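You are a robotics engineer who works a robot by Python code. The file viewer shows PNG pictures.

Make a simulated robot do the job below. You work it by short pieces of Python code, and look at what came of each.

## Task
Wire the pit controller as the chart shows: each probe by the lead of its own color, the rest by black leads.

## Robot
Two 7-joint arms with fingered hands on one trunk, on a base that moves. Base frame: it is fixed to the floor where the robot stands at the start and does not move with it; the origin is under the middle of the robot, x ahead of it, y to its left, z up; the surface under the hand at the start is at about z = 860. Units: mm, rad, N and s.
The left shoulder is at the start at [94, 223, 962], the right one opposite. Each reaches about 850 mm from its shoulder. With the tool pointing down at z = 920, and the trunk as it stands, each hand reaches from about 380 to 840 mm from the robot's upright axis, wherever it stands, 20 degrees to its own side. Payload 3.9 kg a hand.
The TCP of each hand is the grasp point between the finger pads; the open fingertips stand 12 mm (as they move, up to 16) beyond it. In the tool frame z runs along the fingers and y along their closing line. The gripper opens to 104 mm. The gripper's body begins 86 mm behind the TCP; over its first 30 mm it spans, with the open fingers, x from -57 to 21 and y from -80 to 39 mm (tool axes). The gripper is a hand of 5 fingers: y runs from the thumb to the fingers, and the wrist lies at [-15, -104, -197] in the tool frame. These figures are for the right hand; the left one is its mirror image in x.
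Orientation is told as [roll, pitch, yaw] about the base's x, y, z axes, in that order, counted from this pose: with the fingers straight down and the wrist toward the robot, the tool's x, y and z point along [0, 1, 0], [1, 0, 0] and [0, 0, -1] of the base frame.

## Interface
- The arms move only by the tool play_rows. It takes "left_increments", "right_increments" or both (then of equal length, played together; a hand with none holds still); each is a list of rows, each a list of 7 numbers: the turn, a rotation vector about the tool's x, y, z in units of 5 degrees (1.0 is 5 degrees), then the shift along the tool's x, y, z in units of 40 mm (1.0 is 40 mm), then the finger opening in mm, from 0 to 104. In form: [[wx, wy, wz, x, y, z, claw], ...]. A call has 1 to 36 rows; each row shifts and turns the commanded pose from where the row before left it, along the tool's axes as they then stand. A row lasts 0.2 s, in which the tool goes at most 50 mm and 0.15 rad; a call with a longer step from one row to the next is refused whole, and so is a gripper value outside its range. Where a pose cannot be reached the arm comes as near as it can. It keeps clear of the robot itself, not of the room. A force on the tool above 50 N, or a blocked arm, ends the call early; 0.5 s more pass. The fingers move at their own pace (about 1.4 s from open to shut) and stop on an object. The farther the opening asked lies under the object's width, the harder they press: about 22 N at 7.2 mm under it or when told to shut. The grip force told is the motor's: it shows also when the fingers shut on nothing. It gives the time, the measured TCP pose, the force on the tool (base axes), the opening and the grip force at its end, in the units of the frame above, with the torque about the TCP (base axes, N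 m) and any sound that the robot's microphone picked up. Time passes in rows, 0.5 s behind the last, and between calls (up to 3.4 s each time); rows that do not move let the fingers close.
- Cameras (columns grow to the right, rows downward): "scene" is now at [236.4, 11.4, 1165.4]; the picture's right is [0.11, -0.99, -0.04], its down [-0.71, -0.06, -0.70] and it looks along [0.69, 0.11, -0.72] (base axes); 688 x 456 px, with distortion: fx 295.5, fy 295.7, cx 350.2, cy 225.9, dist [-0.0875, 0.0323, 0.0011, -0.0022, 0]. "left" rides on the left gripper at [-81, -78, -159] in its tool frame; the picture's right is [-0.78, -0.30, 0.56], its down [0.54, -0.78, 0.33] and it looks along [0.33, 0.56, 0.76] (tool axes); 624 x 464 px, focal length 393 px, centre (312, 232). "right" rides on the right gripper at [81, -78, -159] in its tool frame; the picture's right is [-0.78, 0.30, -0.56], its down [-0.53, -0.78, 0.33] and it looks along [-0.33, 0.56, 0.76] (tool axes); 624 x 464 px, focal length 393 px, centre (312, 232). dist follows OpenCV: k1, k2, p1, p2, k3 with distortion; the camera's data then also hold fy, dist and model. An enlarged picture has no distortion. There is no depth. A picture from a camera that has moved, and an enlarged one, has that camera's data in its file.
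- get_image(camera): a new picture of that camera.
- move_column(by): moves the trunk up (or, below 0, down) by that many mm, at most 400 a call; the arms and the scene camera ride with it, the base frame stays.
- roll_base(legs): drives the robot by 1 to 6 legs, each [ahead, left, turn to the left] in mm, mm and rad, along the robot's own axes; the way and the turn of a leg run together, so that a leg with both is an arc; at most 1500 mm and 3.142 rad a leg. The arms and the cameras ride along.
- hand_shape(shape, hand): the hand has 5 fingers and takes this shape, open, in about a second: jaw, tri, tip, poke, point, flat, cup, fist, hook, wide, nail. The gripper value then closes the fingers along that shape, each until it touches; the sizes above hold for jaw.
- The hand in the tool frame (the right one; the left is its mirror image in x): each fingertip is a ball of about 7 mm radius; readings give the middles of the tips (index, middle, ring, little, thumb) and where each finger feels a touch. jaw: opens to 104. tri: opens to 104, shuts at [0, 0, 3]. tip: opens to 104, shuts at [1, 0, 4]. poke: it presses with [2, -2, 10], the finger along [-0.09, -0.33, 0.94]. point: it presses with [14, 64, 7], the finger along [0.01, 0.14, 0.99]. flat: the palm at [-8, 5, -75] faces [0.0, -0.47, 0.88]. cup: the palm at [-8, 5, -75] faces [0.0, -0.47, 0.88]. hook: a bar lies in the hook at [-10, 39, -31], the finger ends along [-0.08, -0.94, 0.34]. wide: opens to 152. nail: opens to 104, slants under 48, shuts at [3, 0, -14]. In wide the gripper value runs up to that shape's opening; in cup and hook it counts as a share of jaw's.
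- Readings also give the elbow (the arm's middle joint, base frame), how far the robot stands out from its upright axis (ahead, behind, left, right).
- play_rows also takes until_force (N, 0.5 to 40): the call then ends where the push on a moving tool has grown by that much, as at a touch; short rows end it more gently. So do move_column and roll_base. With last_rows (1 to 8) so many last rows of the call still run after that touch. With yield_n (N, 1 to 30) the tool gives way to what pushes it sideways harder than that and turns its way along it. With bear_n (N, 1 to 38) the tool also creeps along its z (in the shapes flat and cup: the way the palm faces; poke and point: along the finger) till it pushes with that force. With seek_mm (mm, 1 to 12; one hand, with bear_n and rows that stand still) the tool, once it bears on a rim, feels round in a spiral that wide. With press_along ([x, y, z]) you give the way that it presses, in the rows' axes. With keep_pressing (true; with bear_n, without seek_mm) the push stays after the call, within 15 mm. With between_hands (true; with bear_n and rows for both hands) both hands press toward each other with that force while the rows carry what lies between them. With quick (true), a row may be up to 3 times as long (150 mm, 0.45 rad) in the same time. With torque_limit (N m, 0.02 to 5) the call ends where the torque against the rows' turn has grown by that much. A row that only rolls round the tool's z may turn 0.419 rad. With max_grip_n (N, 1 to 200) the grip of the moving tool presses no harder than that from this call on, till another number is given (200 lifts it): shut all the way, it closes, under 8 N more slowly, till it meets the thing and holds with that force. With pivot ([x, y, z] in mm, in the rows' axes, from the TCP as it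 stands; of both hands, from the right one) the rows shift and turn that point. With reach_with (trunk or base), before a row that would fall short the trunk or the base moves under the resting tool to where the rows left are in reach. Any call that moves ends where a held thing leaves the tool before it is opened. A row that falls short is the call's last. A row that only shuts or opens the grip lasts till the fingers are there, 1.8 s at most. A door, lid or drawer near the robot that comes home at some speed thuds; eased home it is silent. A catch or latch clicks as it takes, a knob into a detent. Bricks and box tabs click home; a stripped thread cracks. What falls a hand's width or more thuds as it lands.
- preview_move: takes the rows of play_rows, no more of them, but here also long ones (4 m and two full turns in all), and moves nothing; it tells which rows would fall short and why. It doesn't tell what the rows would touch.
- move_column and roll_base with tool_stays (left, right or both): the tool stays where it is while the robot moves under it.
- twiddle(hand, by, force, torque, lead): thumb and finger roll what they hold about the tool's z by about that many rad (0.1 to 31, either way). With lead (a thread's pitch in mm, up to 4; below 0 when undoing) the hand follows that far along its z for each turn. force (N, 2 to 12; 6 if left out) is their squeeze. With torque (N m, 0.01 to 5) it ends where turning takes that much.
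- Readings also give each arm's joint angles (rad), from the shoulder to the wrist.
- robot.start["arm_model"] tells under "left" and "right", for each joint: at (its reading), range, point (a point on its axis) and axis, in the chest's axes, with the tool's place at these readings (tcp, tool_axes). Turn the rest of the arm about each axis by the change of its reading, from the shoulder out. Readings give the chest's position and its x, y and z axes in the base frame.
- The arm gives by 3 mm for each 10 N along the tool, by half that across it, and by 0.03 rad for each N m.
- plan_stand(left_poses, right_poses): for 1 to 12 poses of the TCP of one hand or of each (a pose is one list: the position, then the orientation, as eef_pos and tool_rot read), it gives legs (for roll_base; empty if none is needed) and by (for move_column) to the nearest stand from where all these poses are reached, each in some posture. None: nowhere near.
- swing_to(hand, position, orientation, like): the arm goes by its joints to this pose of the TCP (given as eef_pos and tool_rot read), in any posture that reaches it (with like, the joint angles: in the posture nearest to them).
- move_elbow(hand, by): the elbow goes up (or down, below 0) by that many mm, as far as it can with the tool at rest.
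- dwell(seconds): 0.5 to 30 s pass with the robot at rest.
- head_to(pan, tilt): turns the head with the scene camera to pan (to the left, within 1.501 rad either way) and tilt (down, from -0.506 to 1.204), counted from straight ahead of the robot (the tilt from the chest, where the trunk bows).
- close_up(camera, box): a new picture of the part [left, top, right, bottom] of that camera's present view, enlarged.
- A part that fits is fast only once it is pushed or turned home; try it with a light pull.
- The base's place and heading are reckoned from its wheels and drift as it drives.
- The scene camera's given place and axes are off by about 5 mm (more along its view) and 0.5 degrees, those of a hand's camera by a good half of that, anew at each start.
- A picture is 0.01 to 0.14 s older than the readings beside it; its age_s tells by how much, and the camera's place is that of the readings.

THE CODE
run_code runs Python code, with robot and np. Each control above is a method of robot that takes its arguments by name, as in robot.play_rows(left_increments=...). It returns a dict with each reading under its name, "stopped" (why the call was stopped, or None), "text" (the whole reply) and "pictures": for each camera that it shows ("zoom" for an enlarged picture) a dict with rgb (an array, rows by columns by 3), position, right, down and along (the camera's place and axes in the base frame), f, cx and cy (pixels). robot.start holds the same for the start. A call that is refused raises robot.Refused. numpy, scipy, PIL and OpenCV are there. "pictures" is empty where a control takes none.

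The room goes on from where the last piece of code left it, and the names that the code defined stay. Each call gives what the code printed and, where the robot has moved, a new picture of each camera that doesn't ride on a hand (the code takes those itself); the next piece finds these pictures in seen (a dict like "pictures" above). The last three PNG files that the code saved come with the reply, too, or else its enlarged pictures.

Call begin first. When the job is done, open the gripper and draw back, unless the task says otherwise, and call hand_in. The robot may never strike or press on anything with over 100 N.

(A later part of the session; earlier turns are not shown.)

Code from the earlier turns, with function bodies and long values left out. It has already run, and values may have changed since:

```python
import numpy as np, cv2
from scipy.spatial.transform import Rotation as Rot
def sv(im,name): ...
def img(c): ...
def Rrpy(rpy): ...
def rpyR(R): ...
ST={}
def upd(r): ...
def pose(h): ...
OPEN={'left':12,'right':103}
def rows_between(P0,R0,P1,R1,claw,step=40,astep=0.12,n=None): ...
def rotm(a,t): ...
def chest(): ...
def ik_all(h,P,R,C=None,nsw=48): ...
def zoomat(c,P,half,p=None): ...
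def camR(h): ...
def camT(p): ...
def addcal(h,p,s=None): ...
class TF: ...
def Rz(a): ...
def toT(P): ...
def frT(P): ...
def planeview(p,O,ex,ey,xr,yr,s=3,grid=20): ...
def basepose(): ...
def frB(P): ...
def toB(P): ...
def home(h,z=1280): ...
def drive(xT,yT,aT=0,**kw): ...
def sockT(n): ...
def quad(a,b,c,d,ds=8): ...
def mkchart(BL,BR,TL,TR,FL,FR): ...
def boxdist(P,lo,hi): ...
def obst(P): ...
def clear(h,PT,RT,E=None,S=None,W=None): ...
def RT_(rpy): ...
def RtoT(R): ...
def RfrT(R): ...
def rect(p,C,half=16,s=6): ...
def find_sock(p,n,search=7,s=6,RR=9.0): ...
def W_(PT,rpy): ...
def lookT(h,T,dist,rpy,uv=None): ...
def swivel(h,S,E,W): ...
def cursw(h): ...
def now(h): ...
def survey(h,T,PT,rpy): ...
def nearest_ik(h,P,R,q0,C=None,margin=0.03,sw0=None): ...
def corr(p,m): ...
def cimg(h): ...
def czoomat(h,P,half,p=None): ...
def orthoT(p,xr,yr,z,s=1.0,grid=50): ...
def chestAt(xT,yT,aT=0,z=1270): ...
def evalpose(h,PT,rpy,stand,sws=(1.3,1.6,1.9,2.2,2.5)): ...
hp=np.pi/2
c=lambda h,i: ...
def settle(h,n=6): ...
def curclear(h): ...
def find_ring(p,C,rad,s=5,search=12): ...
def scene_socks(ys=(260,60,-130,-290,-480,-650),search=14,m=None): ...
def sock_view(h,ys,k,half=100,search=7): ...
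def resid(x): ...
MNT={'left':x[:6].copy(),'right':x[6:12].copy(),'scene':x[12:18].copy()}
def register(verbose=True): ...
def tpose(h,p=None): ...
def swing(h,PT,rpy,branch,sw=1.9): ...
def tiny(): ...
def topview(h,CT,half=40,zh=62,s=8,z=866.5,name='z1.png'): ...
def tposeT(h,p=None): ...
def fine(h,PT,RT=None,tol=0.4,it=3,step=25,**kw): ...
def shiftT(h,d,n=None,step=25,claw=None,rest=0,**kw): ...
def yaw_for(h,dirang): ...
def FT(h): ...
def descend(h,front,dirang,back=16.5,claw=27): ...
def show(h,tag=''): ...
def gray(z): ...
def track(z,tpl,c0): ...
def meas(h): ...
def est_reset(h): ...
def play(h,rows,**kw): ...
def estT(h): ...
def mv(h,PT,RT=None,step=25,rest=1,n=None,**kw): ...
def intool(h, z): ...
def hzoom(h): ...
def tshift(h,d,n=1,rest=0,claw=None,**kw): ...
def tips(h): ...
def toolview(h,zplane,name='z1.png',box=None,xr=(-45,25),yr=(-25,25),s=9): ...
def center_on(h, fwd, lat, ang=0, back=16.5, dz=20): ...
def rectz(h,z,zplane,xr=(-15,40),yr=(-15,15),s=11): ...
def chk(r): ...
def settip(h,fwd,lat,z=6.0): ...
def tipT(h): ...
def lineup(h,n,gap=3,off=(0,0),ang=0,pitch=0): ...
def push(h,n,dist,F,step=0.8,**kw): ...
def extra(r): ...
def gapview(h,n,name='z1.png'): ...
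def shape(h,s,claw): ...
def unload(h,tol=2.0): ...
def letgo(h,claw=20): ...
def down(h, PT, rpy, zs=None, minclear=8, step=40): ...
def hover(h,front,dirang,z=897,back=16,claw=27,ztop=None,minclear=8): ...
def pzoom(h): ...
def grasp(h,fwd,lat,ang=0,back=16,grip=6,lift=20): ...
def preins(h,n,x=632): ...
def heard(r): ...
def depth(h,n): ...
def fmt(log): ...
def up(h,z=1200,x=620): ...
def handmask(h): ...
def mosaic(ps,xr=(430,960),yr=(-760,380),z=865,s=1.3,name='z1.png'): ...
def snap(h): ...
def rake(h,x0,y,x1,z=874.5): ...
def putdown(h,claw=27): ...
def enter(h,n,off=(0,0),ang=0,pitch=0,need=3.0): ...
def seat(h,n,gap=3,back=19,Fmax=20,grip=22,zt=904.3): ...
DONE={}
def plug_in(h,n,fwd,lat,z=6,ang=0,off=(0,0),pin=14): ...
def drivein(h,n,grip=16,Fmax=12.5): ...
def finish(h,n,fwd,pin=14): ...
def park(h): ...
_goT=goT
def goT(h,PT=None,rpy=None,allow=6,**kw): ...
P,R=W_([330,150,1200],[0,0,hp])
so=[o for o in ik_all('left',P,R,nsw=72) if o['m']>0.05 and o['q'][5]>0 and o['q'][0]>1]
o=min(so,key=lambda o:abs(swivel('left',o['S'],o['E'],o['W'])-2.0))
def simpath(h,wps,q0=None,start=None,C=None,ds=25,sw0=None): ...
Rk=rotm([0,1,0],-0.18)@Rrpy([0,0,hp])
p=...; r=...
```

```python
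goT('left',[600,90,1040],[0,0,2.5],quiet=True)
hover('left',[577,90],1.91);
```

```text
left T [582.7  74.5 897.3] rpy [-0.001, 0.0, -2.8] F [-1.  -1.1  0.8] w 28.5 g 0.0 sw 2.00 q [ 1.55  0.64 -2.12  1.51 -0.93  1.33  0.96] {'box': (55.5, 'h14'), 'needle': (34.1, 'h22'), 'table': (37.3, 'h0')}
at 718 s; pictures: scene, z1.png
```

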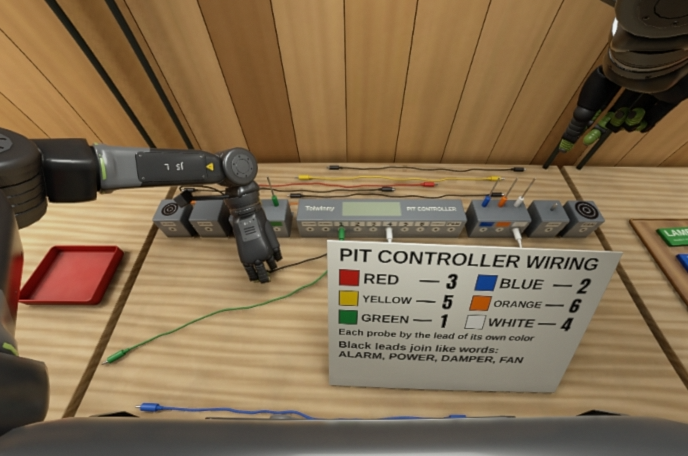

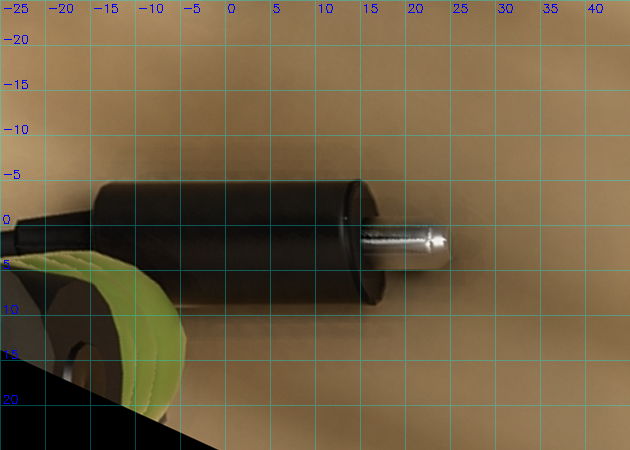

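```python
grasp('left',15.3,0.0,0.0)
chk(goT('left',[590,310,890],[0,0,np.pi+0.05],step=15,quiet=True)); tips('left')
putdown('left')
goT('left',[560,300,1040],[0,0,np.pi],quiet=True); now('left')
for st in [(100,0),(50,50),(0,100),(150,0)]:
    P,R=W_([400,340,872],[0,0,np.pi+0.75]); o=nearest_ik('left',P,R,np.array(ST['left_joint angles']),chestAt(*st),sw0=1.95); print(st,None if o is None else (o['q'].round(2),o['sw']))
S=cimg('scene'); sv(orthoT(S,(290,700),(-120,420),865.7,1.6),'z1.png')
```

```text
touch z 872.3
  tips [-9.2, 20.4, 3.9] [8.7, 21.0, 4.3] [0.0, -21.3, 3.2] touch [[-10.1, 21.9, 11.6], None, None, None, [-3.6, -25.0, 11.7]] w 24.6 g 0.1 F [-0.1  0.4  6.6]
  tips [-9.8, 9.5, 3.9] [8.8, 9.8, 3.7] [-0.1, -13.1, 3.2] touch [[-8.2, 7.1, 5.8], [8.5, 5.2, 3.9], None, None, [-1.8, -8.8, 5.9]] w 7.4 g 6.6 F [-0.   0.5  4. ]
  tips [-9.8, 9.5, 3.9] [8.8, 9.8, 3.7] [-0.1, -13.1, 3.2] touch [[-8.9, 5.5, 4.2], [9.1, 5.0, 3.9], None, None, [-0.3, -7.0, 4.8]] w 7.6 g 6.4 F [ 0.4  0.3 -0.4]
  tips [-9.8, 9.5, 3.9] [8.8, 9.8, 3.7] [-0.1, -13.1, 3.2] touch [[-8.4, 5.5, 4.3], [10.2, 4.9, 3.8], None, None, [0.0, -6.8, 4.2]] w 7.6 g 6.3 F [-0.1 -0.1  0. ]
put at [591.15 309.74 872.16]
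left T [ 560.8  297.7 1040.4] rpy [-0.002, 0.001, 3.14] F [-0.3 -0.2  0.1] w 26.3 g 0.0 sw 1.84 q [ 1.88  1.11 -2.1   1.58 -1.18  1.92  0.42] {}
(100, 0) (array([ 1.37,  1.15, -1.95,  1.63, -1.06,  1.29,  1.01]), np.float64(1.938341585862444))
(50, 50) (array([ 1.43,  0.94, -2.02,  1.5 , -0.96,  1.25,  1.05]), np.float64(1.9577189908821517))
(0, 100) (array([ 1.41,  0.74, -1.98,  1.32, -0.9 ,  1.28,  1.07]), np.float64(1.9357221893018275))
(150, 0) (array([ 1.38,  1.27, -2.01,  1.8 , -1.12,  1.22,  1.05]), np.float64(1.9636357908872077))
at 736 s; pictures: scene, z1.png
```

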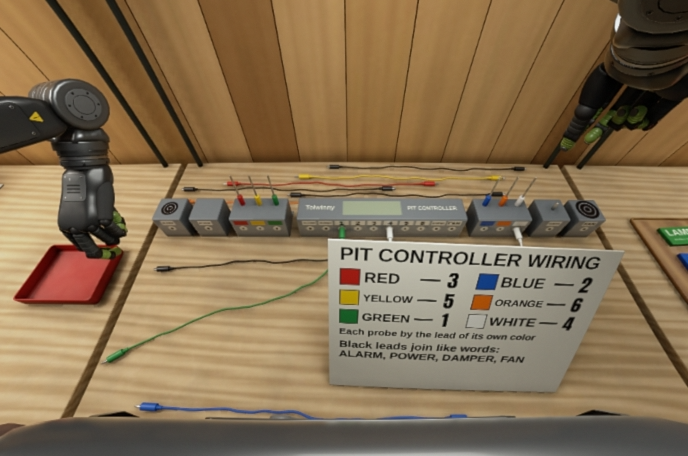

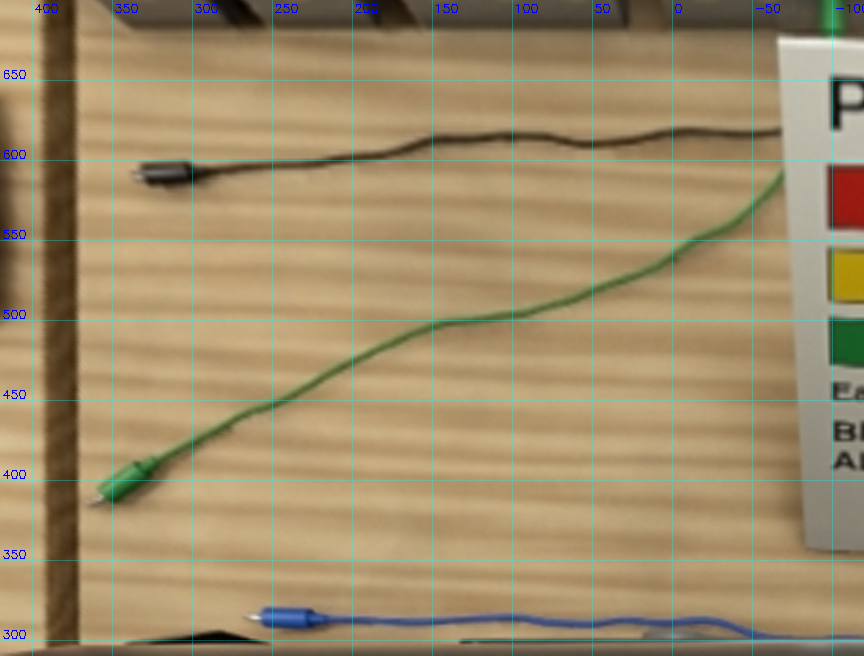

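```python
goT('left',[560,200,1040],[0,0,np.pi],quiet=True)
drive(140,0,until_force=15); register()
hover('left',[391,354],2.107,ztop=980);
```

```text
base T [140.85  -2.53   0.  ] 0.005 stop None []
reg n=9 shift [ 0.72 -2.24 -1.92] rms 0.19 base [141.  -1.   0.]
left T [399.2 339.5 897.9] rpy [-0.002, 0.0, -2.607] F [-0.4  0.1 -0.1] w 26.3 g 0.1 sw 1.97 q [ 1.57  1.2  -2.14  1.82 -1.12  1.33  0.96] {'table': (37.9, 'h0')}
at 746 s; pictures: scene, z1.png
```

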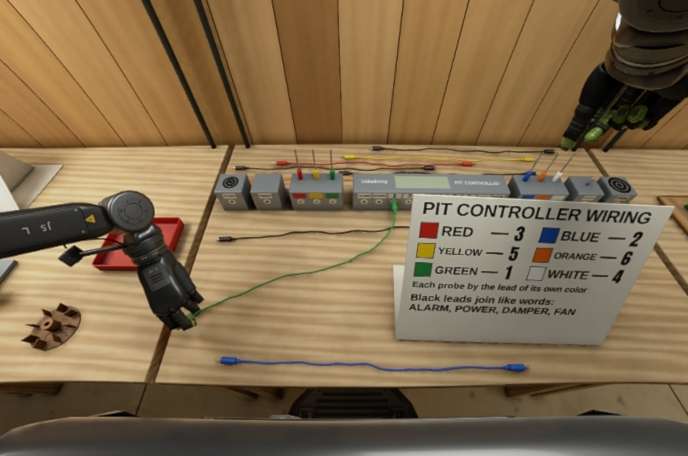

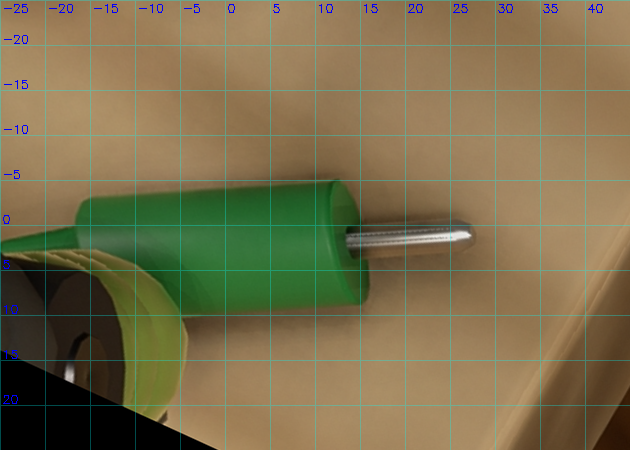

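```python
grasp('left',13.7,-0.1,-0.06)
chk(goT('left',[480,280,930],[0,0,2.2],step=25,astep=0.1,quiet=True))
drive(230,-100); register(); tips('left')
preins('left','green')
```

```text
touch z 873.3
  tips [-9.5, 19.7, 3.6] [8.3, 20.8, 3.6] [-1.1, -21.3, 3.0] touch [[-11.2, 20.7, 12.0], None, None, None, [-3.9, -23.3, 12.0]] w 27.5 g 0.0 F [-0.6  0.9  4.4]
  tips [-8.3, 8.6, 3.9] [9.7, 9.7, 5.1] [-0.1, -15.5, 4.0] touch [[-8.2, 4.2, 8.0], [9.1, 3.2, 5.5], None, None, [-1.8, -13.1, 6.5]] w 2.8 g 5.1 F [ 0.  -0.4  3.3]
  tips [-9.0, 7.9, 3.8] [9.2, 9.1, 3.6] [-0.5, -13.7, 3.0] touch [[-9.5, 2.9, 5.1], [9.4, 4.5, 3.2], None, None, [-0.9, -7.9, 3.9]] w 5.3 g 6.4 F [-0.2 -0.3  0.1]
base T [231.02 -97.18   0.  ] -0.01 stop None []
reg n=19 shift [-1.    1.19  0.05] rms 0.11 base [232. -98.   0.]
  tips [-9.0, 7.9, 3.8] [9.2, 9.1, 3.6] [-0.3, -13.7, 2.6] touch [[-8.7, 2.9, 3.7], [9.0, 2.8, 4.9], None, None, [-1.4, -9.6, 4.2]] w 6.8 g 5.9 F [-0.1 -0.8 -0.3]
left T [630.5  53.1 904.9] rpy [-0.002, 0.004, 1.573] F [-0.  -0.3  0.3] w 4.1 g 6.0 sw 1.97 q [ 1.57  0.31 -2.12  1.71 -1.74  1.67 -0.12] {'chart': (71.9, 'h22'), 'box': (33.7, 'h3'), 'needle': (66.2, 'h23'), 'table': (44.8, 'h0')}
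  tips [-9.0, 7.9, 3.8] [9.5, 8.3, 4.1] [-1.1, -13.6, 3.9] touch [[-9.0, 3.0, 4.9], [9.8, 3.6, 4.2], None, None, [-1.3, -9.1, 4.6]] w 4.1 g 6.0 F [-0.  -0.3  0.3]
at 763 s; pictures: scene, z1.png
```

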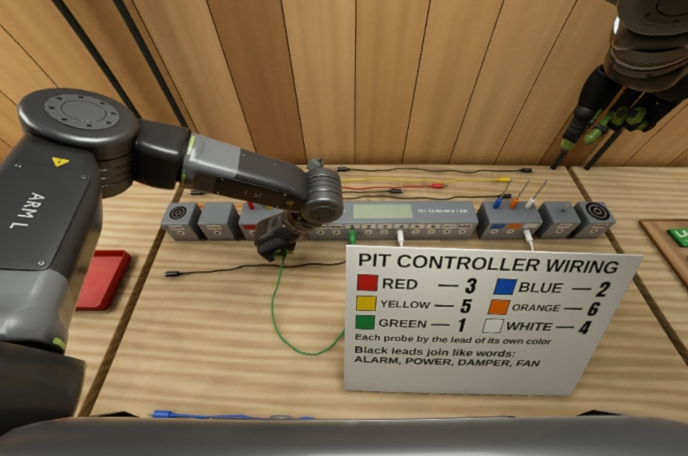

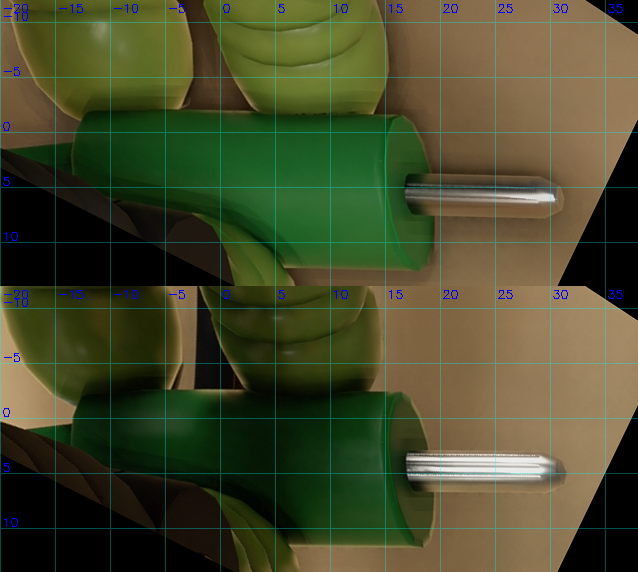

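```python
plug_in('left','green',31.4,4.9,6,ang=0.005)
```

```text
enter green (0, 0) -1.5:1 0.4:0 -0.1:-1 1.6:-1 2.1:-2 3.4:-2 3.6:-3 5.6:-5 [-4.6 -0.2  0.5]
drive 25.1:-6 22.9:-4 22.4:-6 22.0:-9 22.3:-11 21.1:-13 [-12.8  -0.6   1.8] snap 0
  tips [-1.1, 10.2, 3.2] [8.5, -4.7, -55.7] [-0.5, -10.2, 1.6] touch [[-0.8, 5.7, 3.8], None, None, None, [-0.4, -5.5, 4.2]] w 8.9 g 22.0 F [-0.2 -0.8  0.1]
  >> ['heard: snap']
seat green snap 3 22.9:-2 22.3:-5 22.2:-6 21.9:-9 21.6:-10 21.1:-12 20.8:-15 19.6:-14 20.5:-17 18.3:-18 14.3:-14 14.1:-14 13.7:-14 [-14.   -2.    3.6]
at 812 s; pictures: scene, z1.png
```

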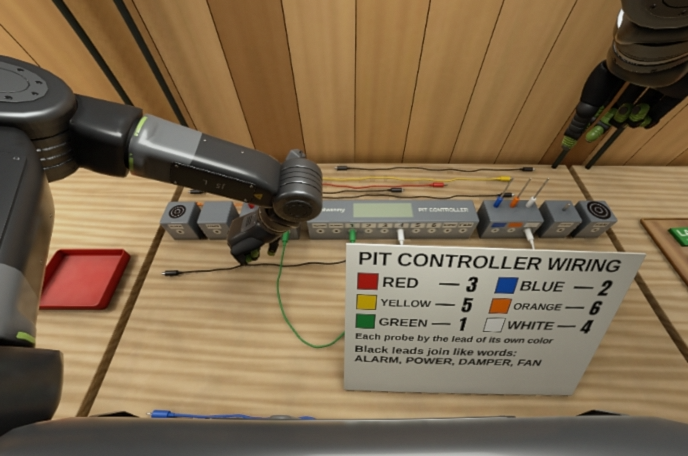

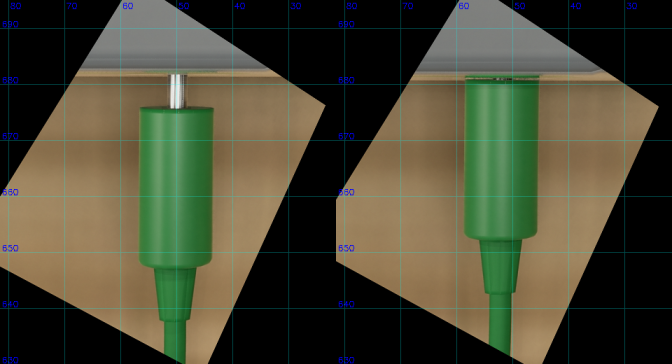

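```python
def RP(yaw,up=0):
    # yaw about the vertical, then the plug tip tilted up by 'up'
    return lambda h: Rrpy([0,0,yaw])@rotm([0,1,0],(-up if h=='left' else up))
Rt=RP(hp,1.0)('left'); print(Rt@[-1,0,0],Rt@[0,0,1]); Rt=RP(-hp,1.0)('right'); print(Rt@[1,0,0],Rt@[0,0,1])
goT('left',[600,120,1040],[0,0,hp],quiet=True); shape('left','tri',27)
drive(140,0,until_force=15); register()
hover('left',[591,326],hp+0.06,ztop=1000)
def prevpath(h,wps):
    P0,R0=pose(h); rows=[]
    for P,R in wps: rows+=rows_between(P0,R0,P,R,OPEN[h],100,0.3); P0,R0=P,R
    return robot.preview_move(**{h+'_increments':[[float(x) for x in r] for r in rows]})['text'].split('\n')[0]
```

```text
[ 0.54 -0.    0.84] [ 0.84 -0.   -0.54]
[0.54 0.   0.84] [ 0.84  0.   -0.54]
base T [136.3   -1.53   0.  ] 0.0 stop None []
reg n=6 shift [ 1.36 -0.92  0.74] rms 0.11 base [135.   0.   0.]
left T [591.7 308.7 896.2] rpy [-0.004, 0.001, -3.079] F [-0.5 -0.6  0. ] w 27.3 g 0.0 sw 2.12 q [ 1.51  0.52 -2.15  0.92 -0.99  1.66  0.34] {'box': (44.6, 'h14'), 'table': (36.1, 'h0')}
at 827 s; pictures: scene, z1.png
```

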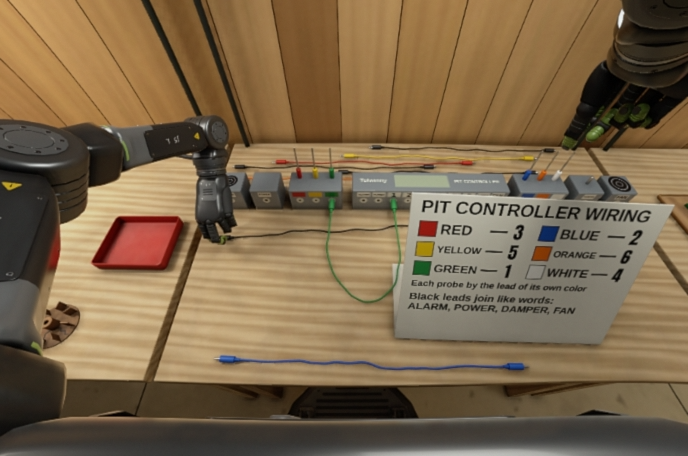

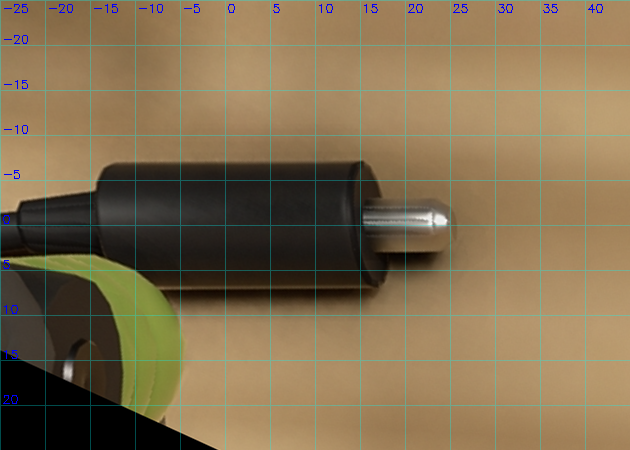

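```python
L=lambda P,yaw,up=0:W_(P,RP(yaw,up)('left'))
wps=[L([575,410,960],3.0),L([580,470,1150],2.4,0.3),L([580,450,1300],1.9,0.7),L([570,380,1490],hp,1.1),L([540,320,1490],hp,1.1),L([540,310,1420],hp,1.0),L([570,150,1230],hp,0.6),L([590,50,1100],hp,0.2)]
for i in range(len(wps)): print(i,simpath('left',wps[:i+1],sw0=1.7))
print(prevpath('left',wps)); tiny()
```

```text
0 {'ok': True, 'jump': 0.39, 'q2': 0.78, 'q': array([ 1.43,  0.78, -1.68,  1.04, -1.48,  1.97,  0.13]), 'sw': 1.71, 'dsw': 0.03, 'worst': {'box': (51.5, 'h14'), 'table': (48.9, 'h0')}}
1 {'ok': True, 'jump': 0.39, 'q2': 0.89, 'q': array([ 2.15,  0.89, -2.22,  1.51, -1.64,  1.98, -0.23]), 'sw': 1.94, 'dsw': 0.25, 'worst': {'box': (51.5, 'h14'), 'table': (48.9, 'h0')}}
2 {'ok': True, 'jump': 0.39, 'q2': 1.08, 'q': array([ 2.47,  1.08, -2.1 ,  1.93, -2.02,  1.96, -0.48]), 'sw': 1.7, 'dsw': 0.25, 'worst': {'box': (51.5, 'h14'), 'table': (48.9, 'h0')}}
3 {'ok': True, 'jump': 0.39, 'q2': 1.08, 'q': array([ 2.89,  0.99, -2.12,  1.94, -1.96,  1.71, -0.61]), 'sw': 1.69, 'dsw': 0.25, 'worst': {'box': (51.5, 'h14'), 'table': (48.9, 'h0')}}
4 {'ok': True, 'jump': 0.39, 'q2': 1.08, 'q': array([ 2.72,  0.93, -1.81,  2.02, -1.93,  1.95, -0.5 ]), 'sw': 1.73, 'dsw': 0.25, 'worst': {'box': (51.5, 'h14'), 'table': (48.9, 'h0')}}
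5 {'ok': True, 'jump': 0.39, 'q2': 1.08, 'q': array([ 2.66,  0.95, -1.86,  2.16, -1.88,  1.96, -0.38]), 'sw': 1.79, 'dsw': 0.25, 'worst': {'box': (51.5, 'h14'), 'table': (48.9, 'h0')}}
6 {'ok': True, 'jump': 0.39, 'q2': 1.08, 'q': array([ 2.22,  0.42, -1.86,  2.02, -1.63,  1.95,  0.03]), 'sw': 2.06, 'dsw': 0.38, 'worst': {'box': (51.5, 'h14'), 'table': (48.9, 'h0')}}
7 {'ok': True, 'jump': 0.39, 'q2': 1.08, 'q': array([ 1.85,  0.09, -1.84,  1.54, -1.58,  1.95, -0.15]), 'sw': 1.93, 'dsw': 0.38, 'worst': {'box': (51.5, 'h14'), 'table': (48.9, 'h0')}}
every row is in reach
at 827 s; pictures: scene, t.png
```

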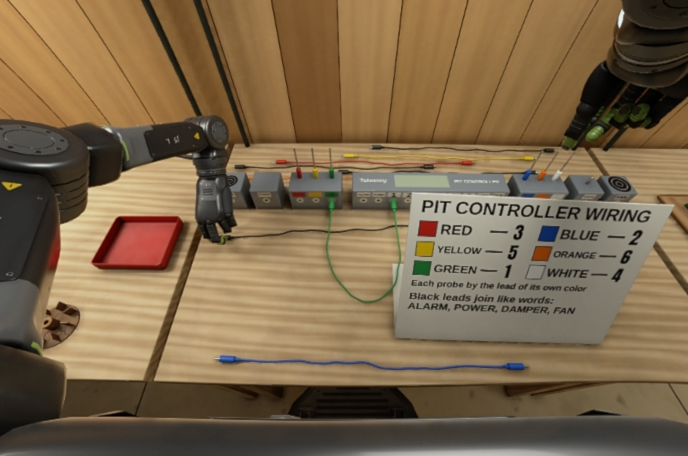

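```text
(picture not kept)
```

```python
FILM=[]
def follow(h,wps,step=25,film=True,astep=0.1,minclear=10):
    for P,R in wps:
        chk(goT(h,toT(P),RtoT(R),step=step,astep=astep,quiet=True,allow=25,minclear=minclear))
        t=ST.get(h+'_touch'); print('  at',toT(pose(h)[0]).round(0),'F',FT(h).round(1),'w',ST[h+'_gripper_width'],'tz',[None if x is None else (x[0],x[2]) for x in t] if t else None,'q',np.round(ST[h+'_joint angles'],1))
        if film: FILM.append(img('scene')['rgb'])
def film(crop=(0,456,0,688),cols=3,sc=1.0,name='z1.png'):
    ims=[f[crop[0]:crop[1],crop[2]:crop[3]] for f in FILM]
    while len(ims)%cols: ims.append(ims[0]*0)
    sv(cv2.resize(np.vstack([np.hstack(ims[i:i+cols]) for i in range(0,len(ims),cols)]),None,fx=sc,fy=sc,interpolation=cv2.INTER_AREA),name); FILM.clear()
grasp('left',15.5,-2.0,0.0)
follow('left',wps[:5],step=22)
film((0,380,40,440))
```

```text
touch z 872.3
  tips [-8.8, 19.7, 3.7] [8.5, 21.1, 4.0] [0.1, -20.9, 3.1] touch [[-12.8, 20.5, 11.3], None, None, None, [-4.0, -23.4, 12.2]] w 27.1 g 0.1 F [0.2 1.  4.6]
  tips [-8.9, 9.9, 4.0] [8.7, 8.7, 5.1] [0.6, -15.0, 3.7] touch [[-9.1, 4.3, 5.2], [9.3, 3.9, 7.3], None, None, [-1.7, -14.2, 8.8]] w 3.6 g 4.0 F [0.1 0.7 5.7]
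  tips [-8.9, 9.9, 4.0] [7.9, 9.0, 4.3] [-0.3, -14.3, 3.6] touch [[-9.6, 4.0, 4.6], [8.4, 2.6, 5.5], None, None, [-0.5, -8.0, 3.4]] w 5.8 g 6.2 F [-0.8  0.1  0. ]
  at [574. 410. 960.] F [ 0.2  0.6 -0.6] w 5.8 tz [(-8.5, 3.9), (8.7, 5.0), None, None, (0.3, 4.4)] q [ 1.7  0.7 -2.2  1.1 -1.2  1.8  0.1]
  at [ 578.  470. 1152.] F [-0.5  0.3 -0.3] w 5.9 tz [(-8.8, 3.9), (8.0, 4.5), None, None, (-0.5, 4.1)] q [ 2.2  0.9 -2.3  1.5 -1.6  1.9 -0.2]
  at [ 581.  449. 1299.] F [-0.6 -0.7 -0.8] w 5.9 tz [(-9.1, 5.6), (7.8, 4.0), None, None, (0.5, 4.5)] q [ 2.6  1.  -2.3  1.9 -2.   1.9 -0.4]
  at [ 569.  380. 1490.] F [-0.1 -0.1  0.2] w 6.8 tz [(-8.9, 5.2), (8.0, 4.4), None, None, (0.6, 4.6)] q [ 2.8  1.  -1.9  1.9 -2.   1.8 -0.6]
  at [ 540.  320. 1490.] F [-0.  -0.7 -0.5] w 6.8 tz [(-9.2, 4.5), (7.8, 3.7), None, None, (0.0, 5.0)] q [ 2.8  0.9 -1.9  2.  -1.9  1.9 -0.5]
at 846 s; pictures: scene, z1.png
```

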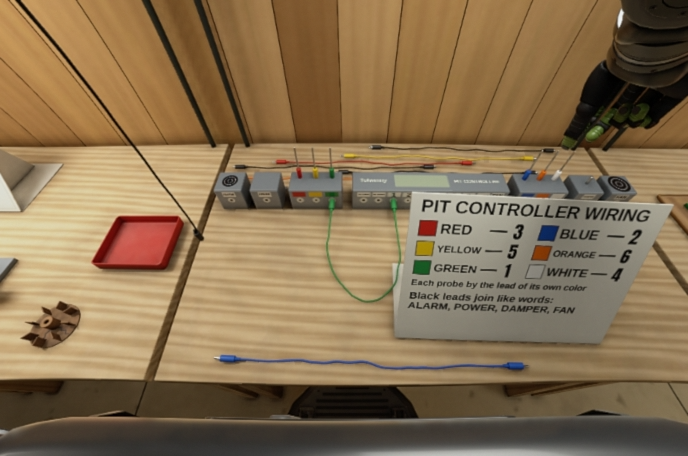

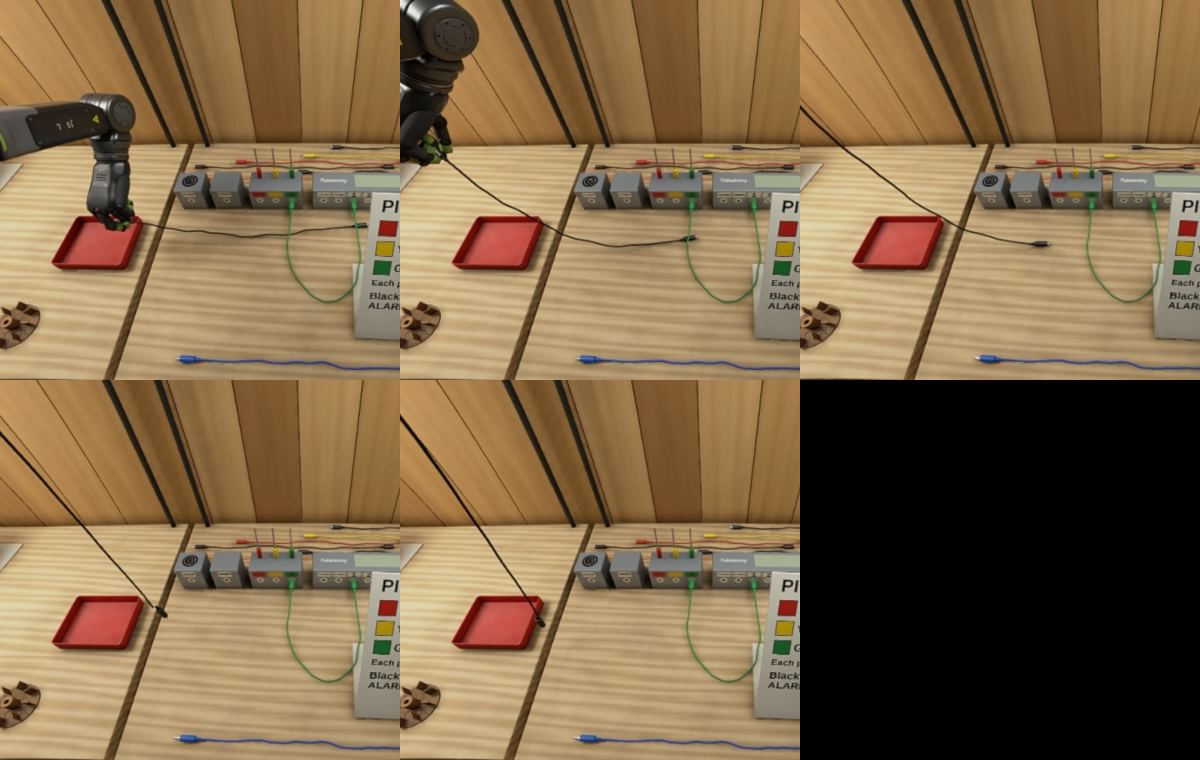

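```python
follow('left',[L([510,265,1490],hp,1.1)],step=8,film=False); upd(robot.dwell(seconds=1.0))
follow('left',[L([515,225,1420],hp,1.0),L([545,110,1290],hp,0.7),L([575,10,1170],hp,0.35)],step=20)
drive(228,-150,tool_stays='left'); register(); now('left')
follow('left',[L([625,-55,1000],hp,0)],step=25)
film((0,380,0,440),cols=2,name='z2.png')
preins('left','cPOWER')
```

```text
at [ 509.  266. 1491.] F [-0.5 -0.3 -0.7] w 6.8 tz [(-9.0, 5.3), (8.3, 3.9), None, None, (0.6, 4.9)] q [ 2.8  0.8 -1.8  2.1 -1.8  2.  -0.3]
  at [ 516.  224. 1420.] F [-0.2 -0.1 -1. ] w 6.8 tz [(-9.7, 5.4), (8.0, 4.5), None, None, (-0.1, 4.8)] q [ 2.7  0.7 -1.8  2.2 -1.7  2.  -0.1]
  at [ 543.  109. 1290.] F [ 0.  -1.2 -1. ] w 6.8 tz [(-8.1, 4.7), (8.1, 3.7), None, None, (0.1, 5.0)] q [ 2.6  0.2 -2.   2.  -1.4  1.8  0.1]
  at [ 575.   10. 1170.] F [0.2 0.7 0.2] w 6.8 tz [(-9.0, 4.9), (7.5, 4.5), None, None, (-0.2, 4.8)] q [ 2.2 -0.  -2.   1.6 -1.3  1.8 -0.1]
base T [ 231.81 -149.93    0.  ] 0.005 stop None []
reg n=18 shift [-1.46  1.07 -1.48] rms 0.08 base [ 233. -152.    0.]
left T [ 577.2   10.3 1170.1] rpy [-0.35, 0.003, 1.577] F [ 0.3 -0.1  0.5] w 6.8 g 5.9 sw 2.19 q [ 2.31  0.41 -1.98  2.22 -1.33  1.81  0.13] {}
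  at [625. -55. 999.] F [ 0.6  0.3 -0.1] w 6.9 tz [(-9.0, 5.2), (8.4, 5.5), None, None, (-0.1, 4.7)] q [ 1.9  0.1 -2.2  1.7 -1.4  1.7 -0.1]
left T [631.7 -62.9 906.5] rpy [0.004, 0.003, 1.574] F [-0.1  0.4 -0.4] w 6.9 g 5.7 sw 2.01 q [ 1.59  0.1  -2.13  1.57 -1.62  1.65 -0.1 ] {'chart': (55.8, 'fore'), 'box': (32.3, 'h3'), 'table': (46.4, 'h1')}
  tips [-7.7, 8.7, 4.2] [9.0, 7.5, 4.2] [-0.3, -14.3, 3.6] touch [[-9.0, 3.9, 5.7], [8.3, 3.0, 5.4], None, None, [-0.1, -8.5, 4.5]] w 6.9 g 5.7 F [-0.1  0.4 -0.4]
at 872 s; pictures: scene, z2.png, z1.png
```

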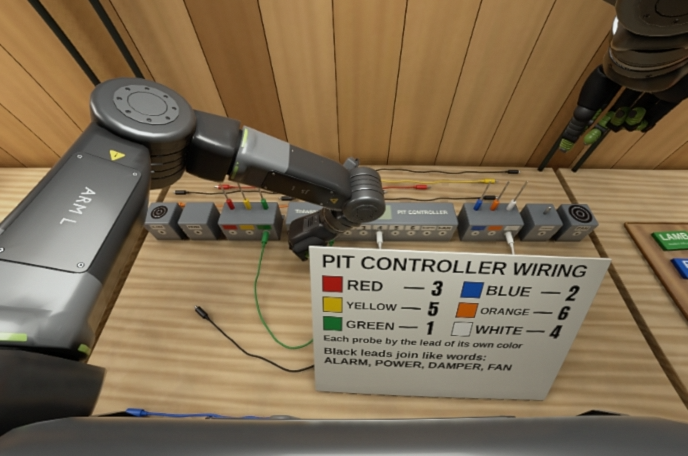

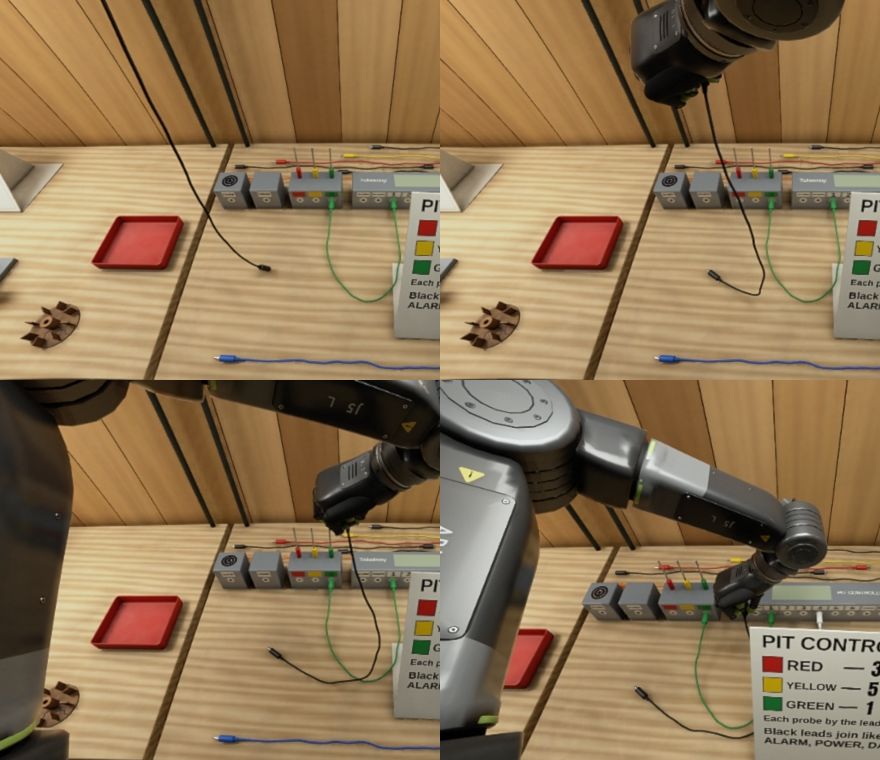

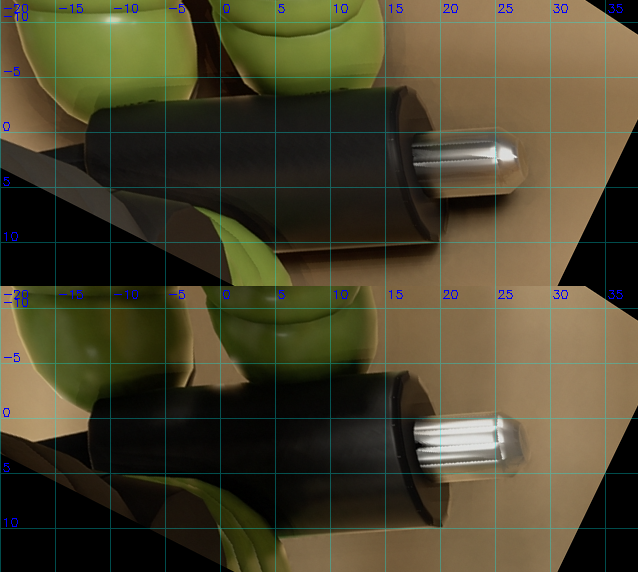

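```python
plug_in('left','cPOWER',28.2,2.5,6,ang=-0.055,pin=10)
```

```text
enter cPOWER (0, 0) -1.2:-0 -1.2:-0 0.1:-1 1.3:-2 2.3:-2 3.2:-4 3.6:-5 [-5.1  0.5  1.1]
  >> ['heard: snap']
drive 22.6:-6 23.2:-7 22.9:-8 21.6:-10 20.4:-11 18.2:-12 18.1:-14 18.1:-16 [-16.3   1.5   2.8] snap 2
  tips [-1.2, 9.1, 2.9] [8.4, -2.8, -53.3] [0.5, -9.8, 2.1] touch [[-2.7, 4.5, 5.4], None, None, None, [0.5, -6.2, 5.3]] w 7.0 g 22.1 F [-1.4 -0.1  2.1]
seat cPOWER snap 0 20.1:-2 19.2:-5 18.9:-5 18.4:-9 17.9:-11 18.0:-11 17.3:-15 [-14.9   0.1   2.7]
at 917 s; pictures: scene, z1.png
```

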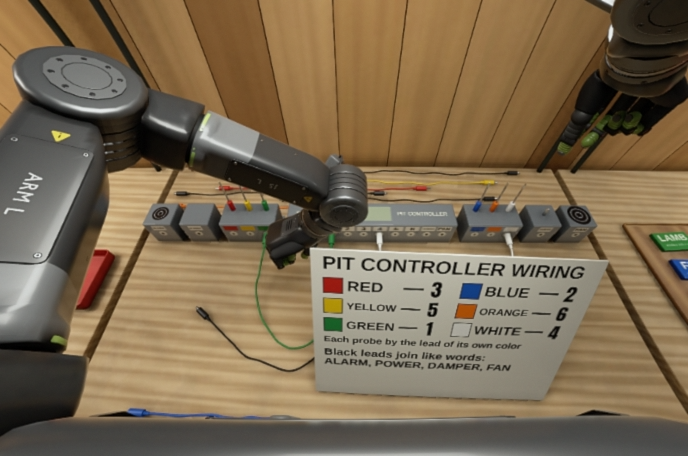

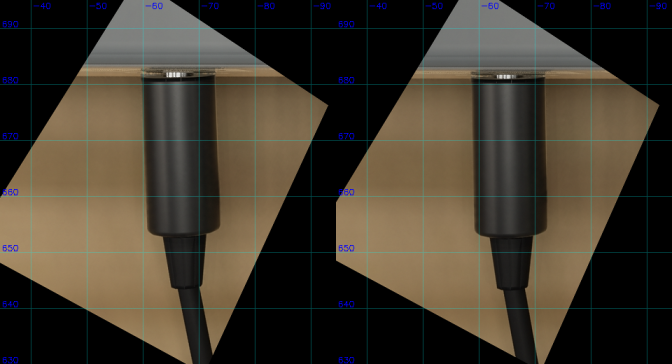

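```python
s=seat('left','cPOWER',gap=0.8,back=21,Fmax=20); letgo('left'); im,p=gapview('left','cPOWER',None); sv(im[:300],'z1.png')
```

```text
tips [-1.9, 7.9, 2.6] [8.8, -2.9, -54.2] [-0.5, -10.7, 1.8] touch [[-0.5, 3.4, 5.3], None, None, None, [-1.1, -6.6, 4.5]] w 7.3 g 22.3 F [-1.   1.6  1.5]
seat cPOWER snap 0 22.6:-2 21.4:-5 21.3:-6 20.9:-8 20.7:-10 19.9:-12 19.1:-12 19.1:-16 18.8:-18 17.6:-18 16.6:-18 14.7:-19 15.6:-20 [-20.2   2.9   5.3]
at 943 s; pictures: scene, z1.png
```

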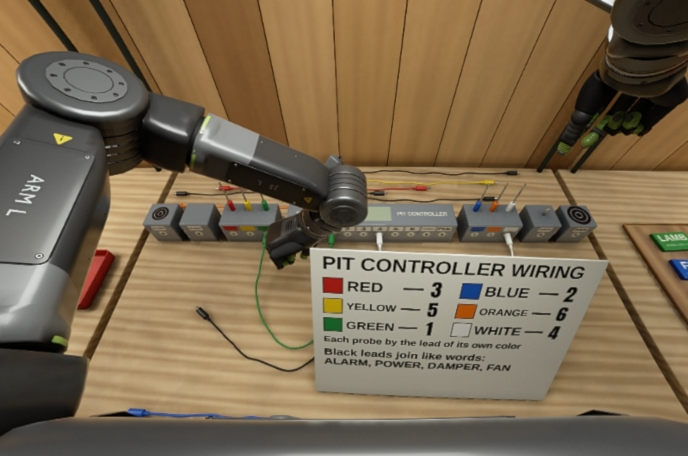

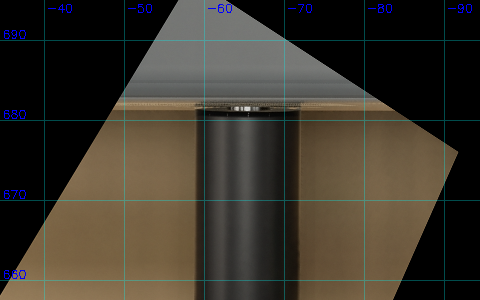

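```python
def finish(h,n,fwd,pin=14):
    d,sn=drivein(h,n); gap=d-(fwd-pin)+1.5
    if gap>pin-2.5 and not sn: print('too shallow',gap); return False
    letgo(h); im,p=gapview(h,n,None)
    s=seat(h,n,gap=0.5 if sn else gap,Fmax=17 if sn else 21)
    if s>=0: letgo(h)
    else: shiftT(h,[0,0,30],step=10)
    im2,p=gapview(h,n,None); sv(np.hstack([im[:260,80:400],im2[:260,80:400]]),'z1.png'); DONE[n]=max(s,sn)
    return DONE[n]
def sceneplug(C,half=45,s=6,name='z1.png',zh=57,cam='scene'):
    upd(robot.dwell(seconds=0.5))
    p=img(cam); z=corr(zoomat(cam,frT([C[0],C[1],865.7]),zh,corr(p,MNT[cam])),MNT[cam])
    sv(orthoT(z,(C[0]-half,C[0]+half),(C[1]-half,C[1]+half),865.7,s,10),name)
goT('left',[620,0,1060],[0,0,hp],quiet=True); shape('left','tri',27)
drive(200,-30,until_force=15); register()
goT('left',[600,60,1100],[0,0,hp],quiet=True)
sceneplug([495,172])
```

```text
base T [204.97 -30.61   0.  ] -0.007 stop None []
reg n=17 shift [ 0.85 -1.   -0.93] rms 0.11 base [204. -30.   0.]
at 954 s; pictures: scene, z1.png
```

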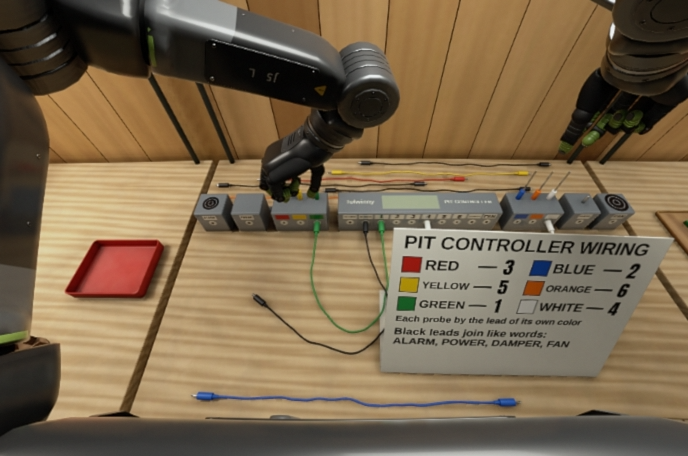

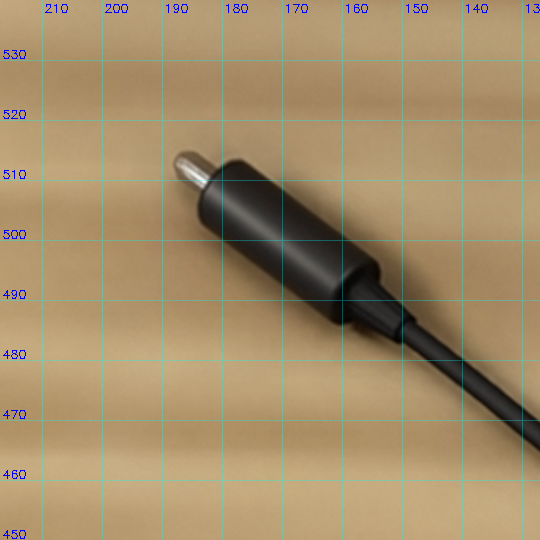

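```python
hover('left',[507.5,179.5],0.927,ztop=1020);
```

```text
left T [497.  166.2 897.2] rpy [0.0, -0.006, 2.499] F [ 0.3  1.1 -0.8] w 27.6 g 0.1 sw 2.04 q [ 1.61  0.48 -2.22  1.83 -1.29  1.48  0.59] {'table': (37.4, 'h0')}
at 959 s; pictures: scene, z1.png
```

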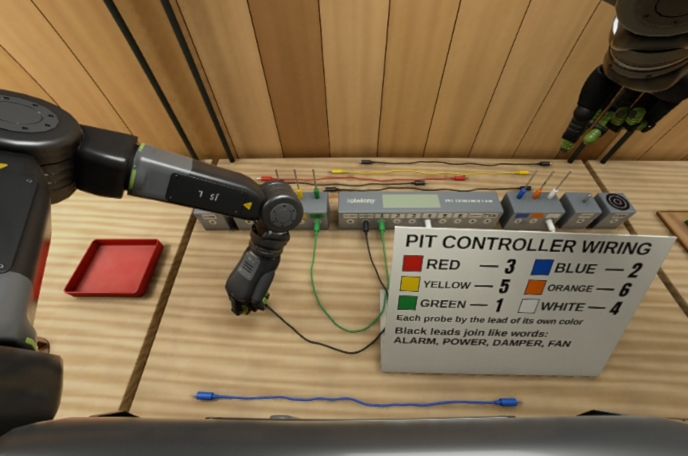

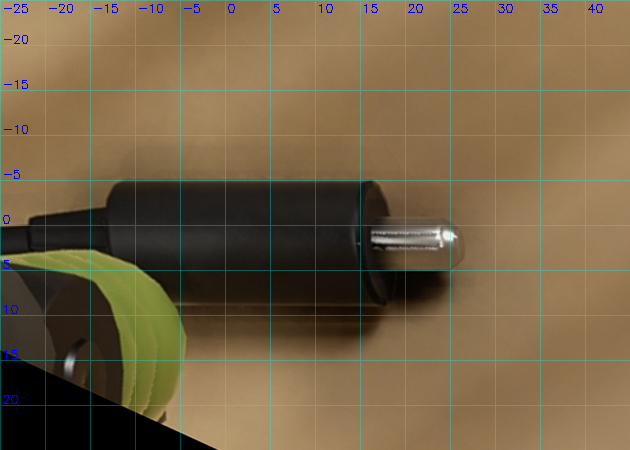

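```python
grasp('left',16.5,0.0,0.0)
preins('left','POWER')
```

```text
touch z 872.9
  tips [-8.9, 21.0, 3.7] [9.2, 21.1, 3.5] [-0.1, -20.9, 3.2] touch [None, None, None, None, [-4.0, -24.8, 12.9]] w 25.0 g 0.0 F [0.6 0.5 4.3]
  tips [-9.0, 9.3, 4.3] [8.6, 11.2, 3.9] [0.0, -13.3, 3.6] touch [[-7.6, 4.7, 5.6], [9.6, 5.3, 4.4], None, None, [-0.8, -9.5, 6.4]] w 6.9 g 6.5 F [-0.1 -0.4  3.4]
  tips [-9.0, 9.3, 4.3] [8.6, 11.2, 3.9] [0.0, -13.3, 3.6] touch [[-9.1, 3.7, 5.0], [8.4, 6.3, 4.0], None, None, [-0.4, -6.7, 3.6]] w 6.6 g 5.7 F [0.4 0.3 0.1]
left T [631.9 218.1 906.7] rpy [0.001, -0.001, 1.576] F [-0.  -0.1  0.1] w 7.6 g 6.1 sw 2.07 q [ 1.64  0.5  -2.22  1.7  -1.82  1.57 -0.31] {'box': (32.3, 'h3'), 'needle': (19.5, 'h23'), 'table': (46.7, 'h1')}
  tips [-9.0, 9.3, 4.3] [8.3, 11.3, 4.3] [0.0, -13.3, 3.6] touch [[-8.2, 4.6, 4.6], [9.2, 4.5, 4.0], None, None, [0.0, -8.0, 4.2]] w 7.6 g 6.1 F [-0.  -0.1  0.1]
at 970 s; pictures: scene, z1.png
```

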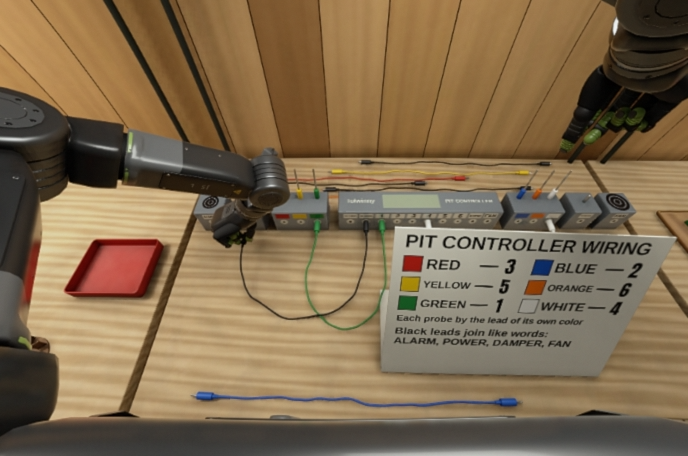

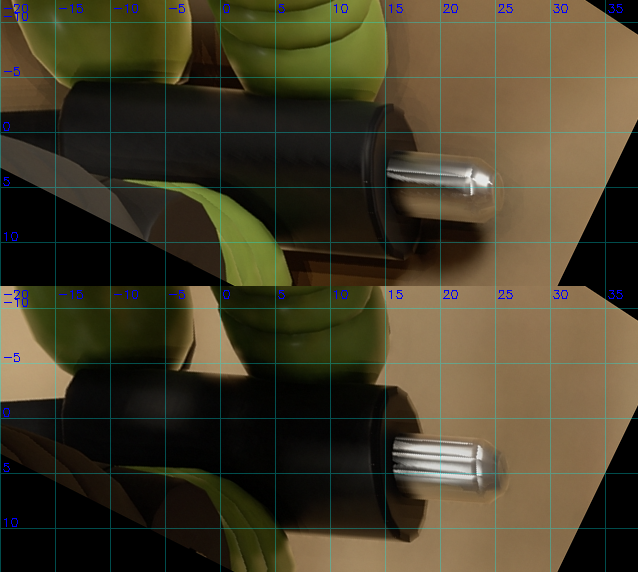

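```python
plug_in('left','POWER',26.2,4.7,6,ang=0.055,pin=10)
```

```text
enter POWER (0, 0) -1.5:-0 0.5:-0 1.1:-1 1.8:-2 2.2:-3 3.3:-4 4.1:-5 [-4.9 -0.7  0.3]
drive 21.9:-7 20.0:-8 20.0:-11 19.0:-11 19.5:-14 [-13.8  -1.1   1.8] snap 0
  tips [-1.5, 8.1, 4.1] [9.0, -2.6, -55.3] [0.4, -9.7, 1.6] touch [[-1.2, 5.9, 3.9], None, None, None, [-0.8, -4.8, 5.7]] w 7.7 g 21.7 F [-1.7  1.   0. ]
seat POWER snap 0 23.4:-2 24.3:-5 23.9:-7 22.8:-8 21.7:-9 21.9:-12 21.4:-15 20.6:-16 20.9:-17 19.0:-15 18.5:-17 16.9:-17 15.6:-18 14.2:-18 13.3:-19 12.2:-19 11.1:-21 10.3:-23 [-22.7   1.2   7.7]
at 1023 s; pictures: scene, z1.png
```

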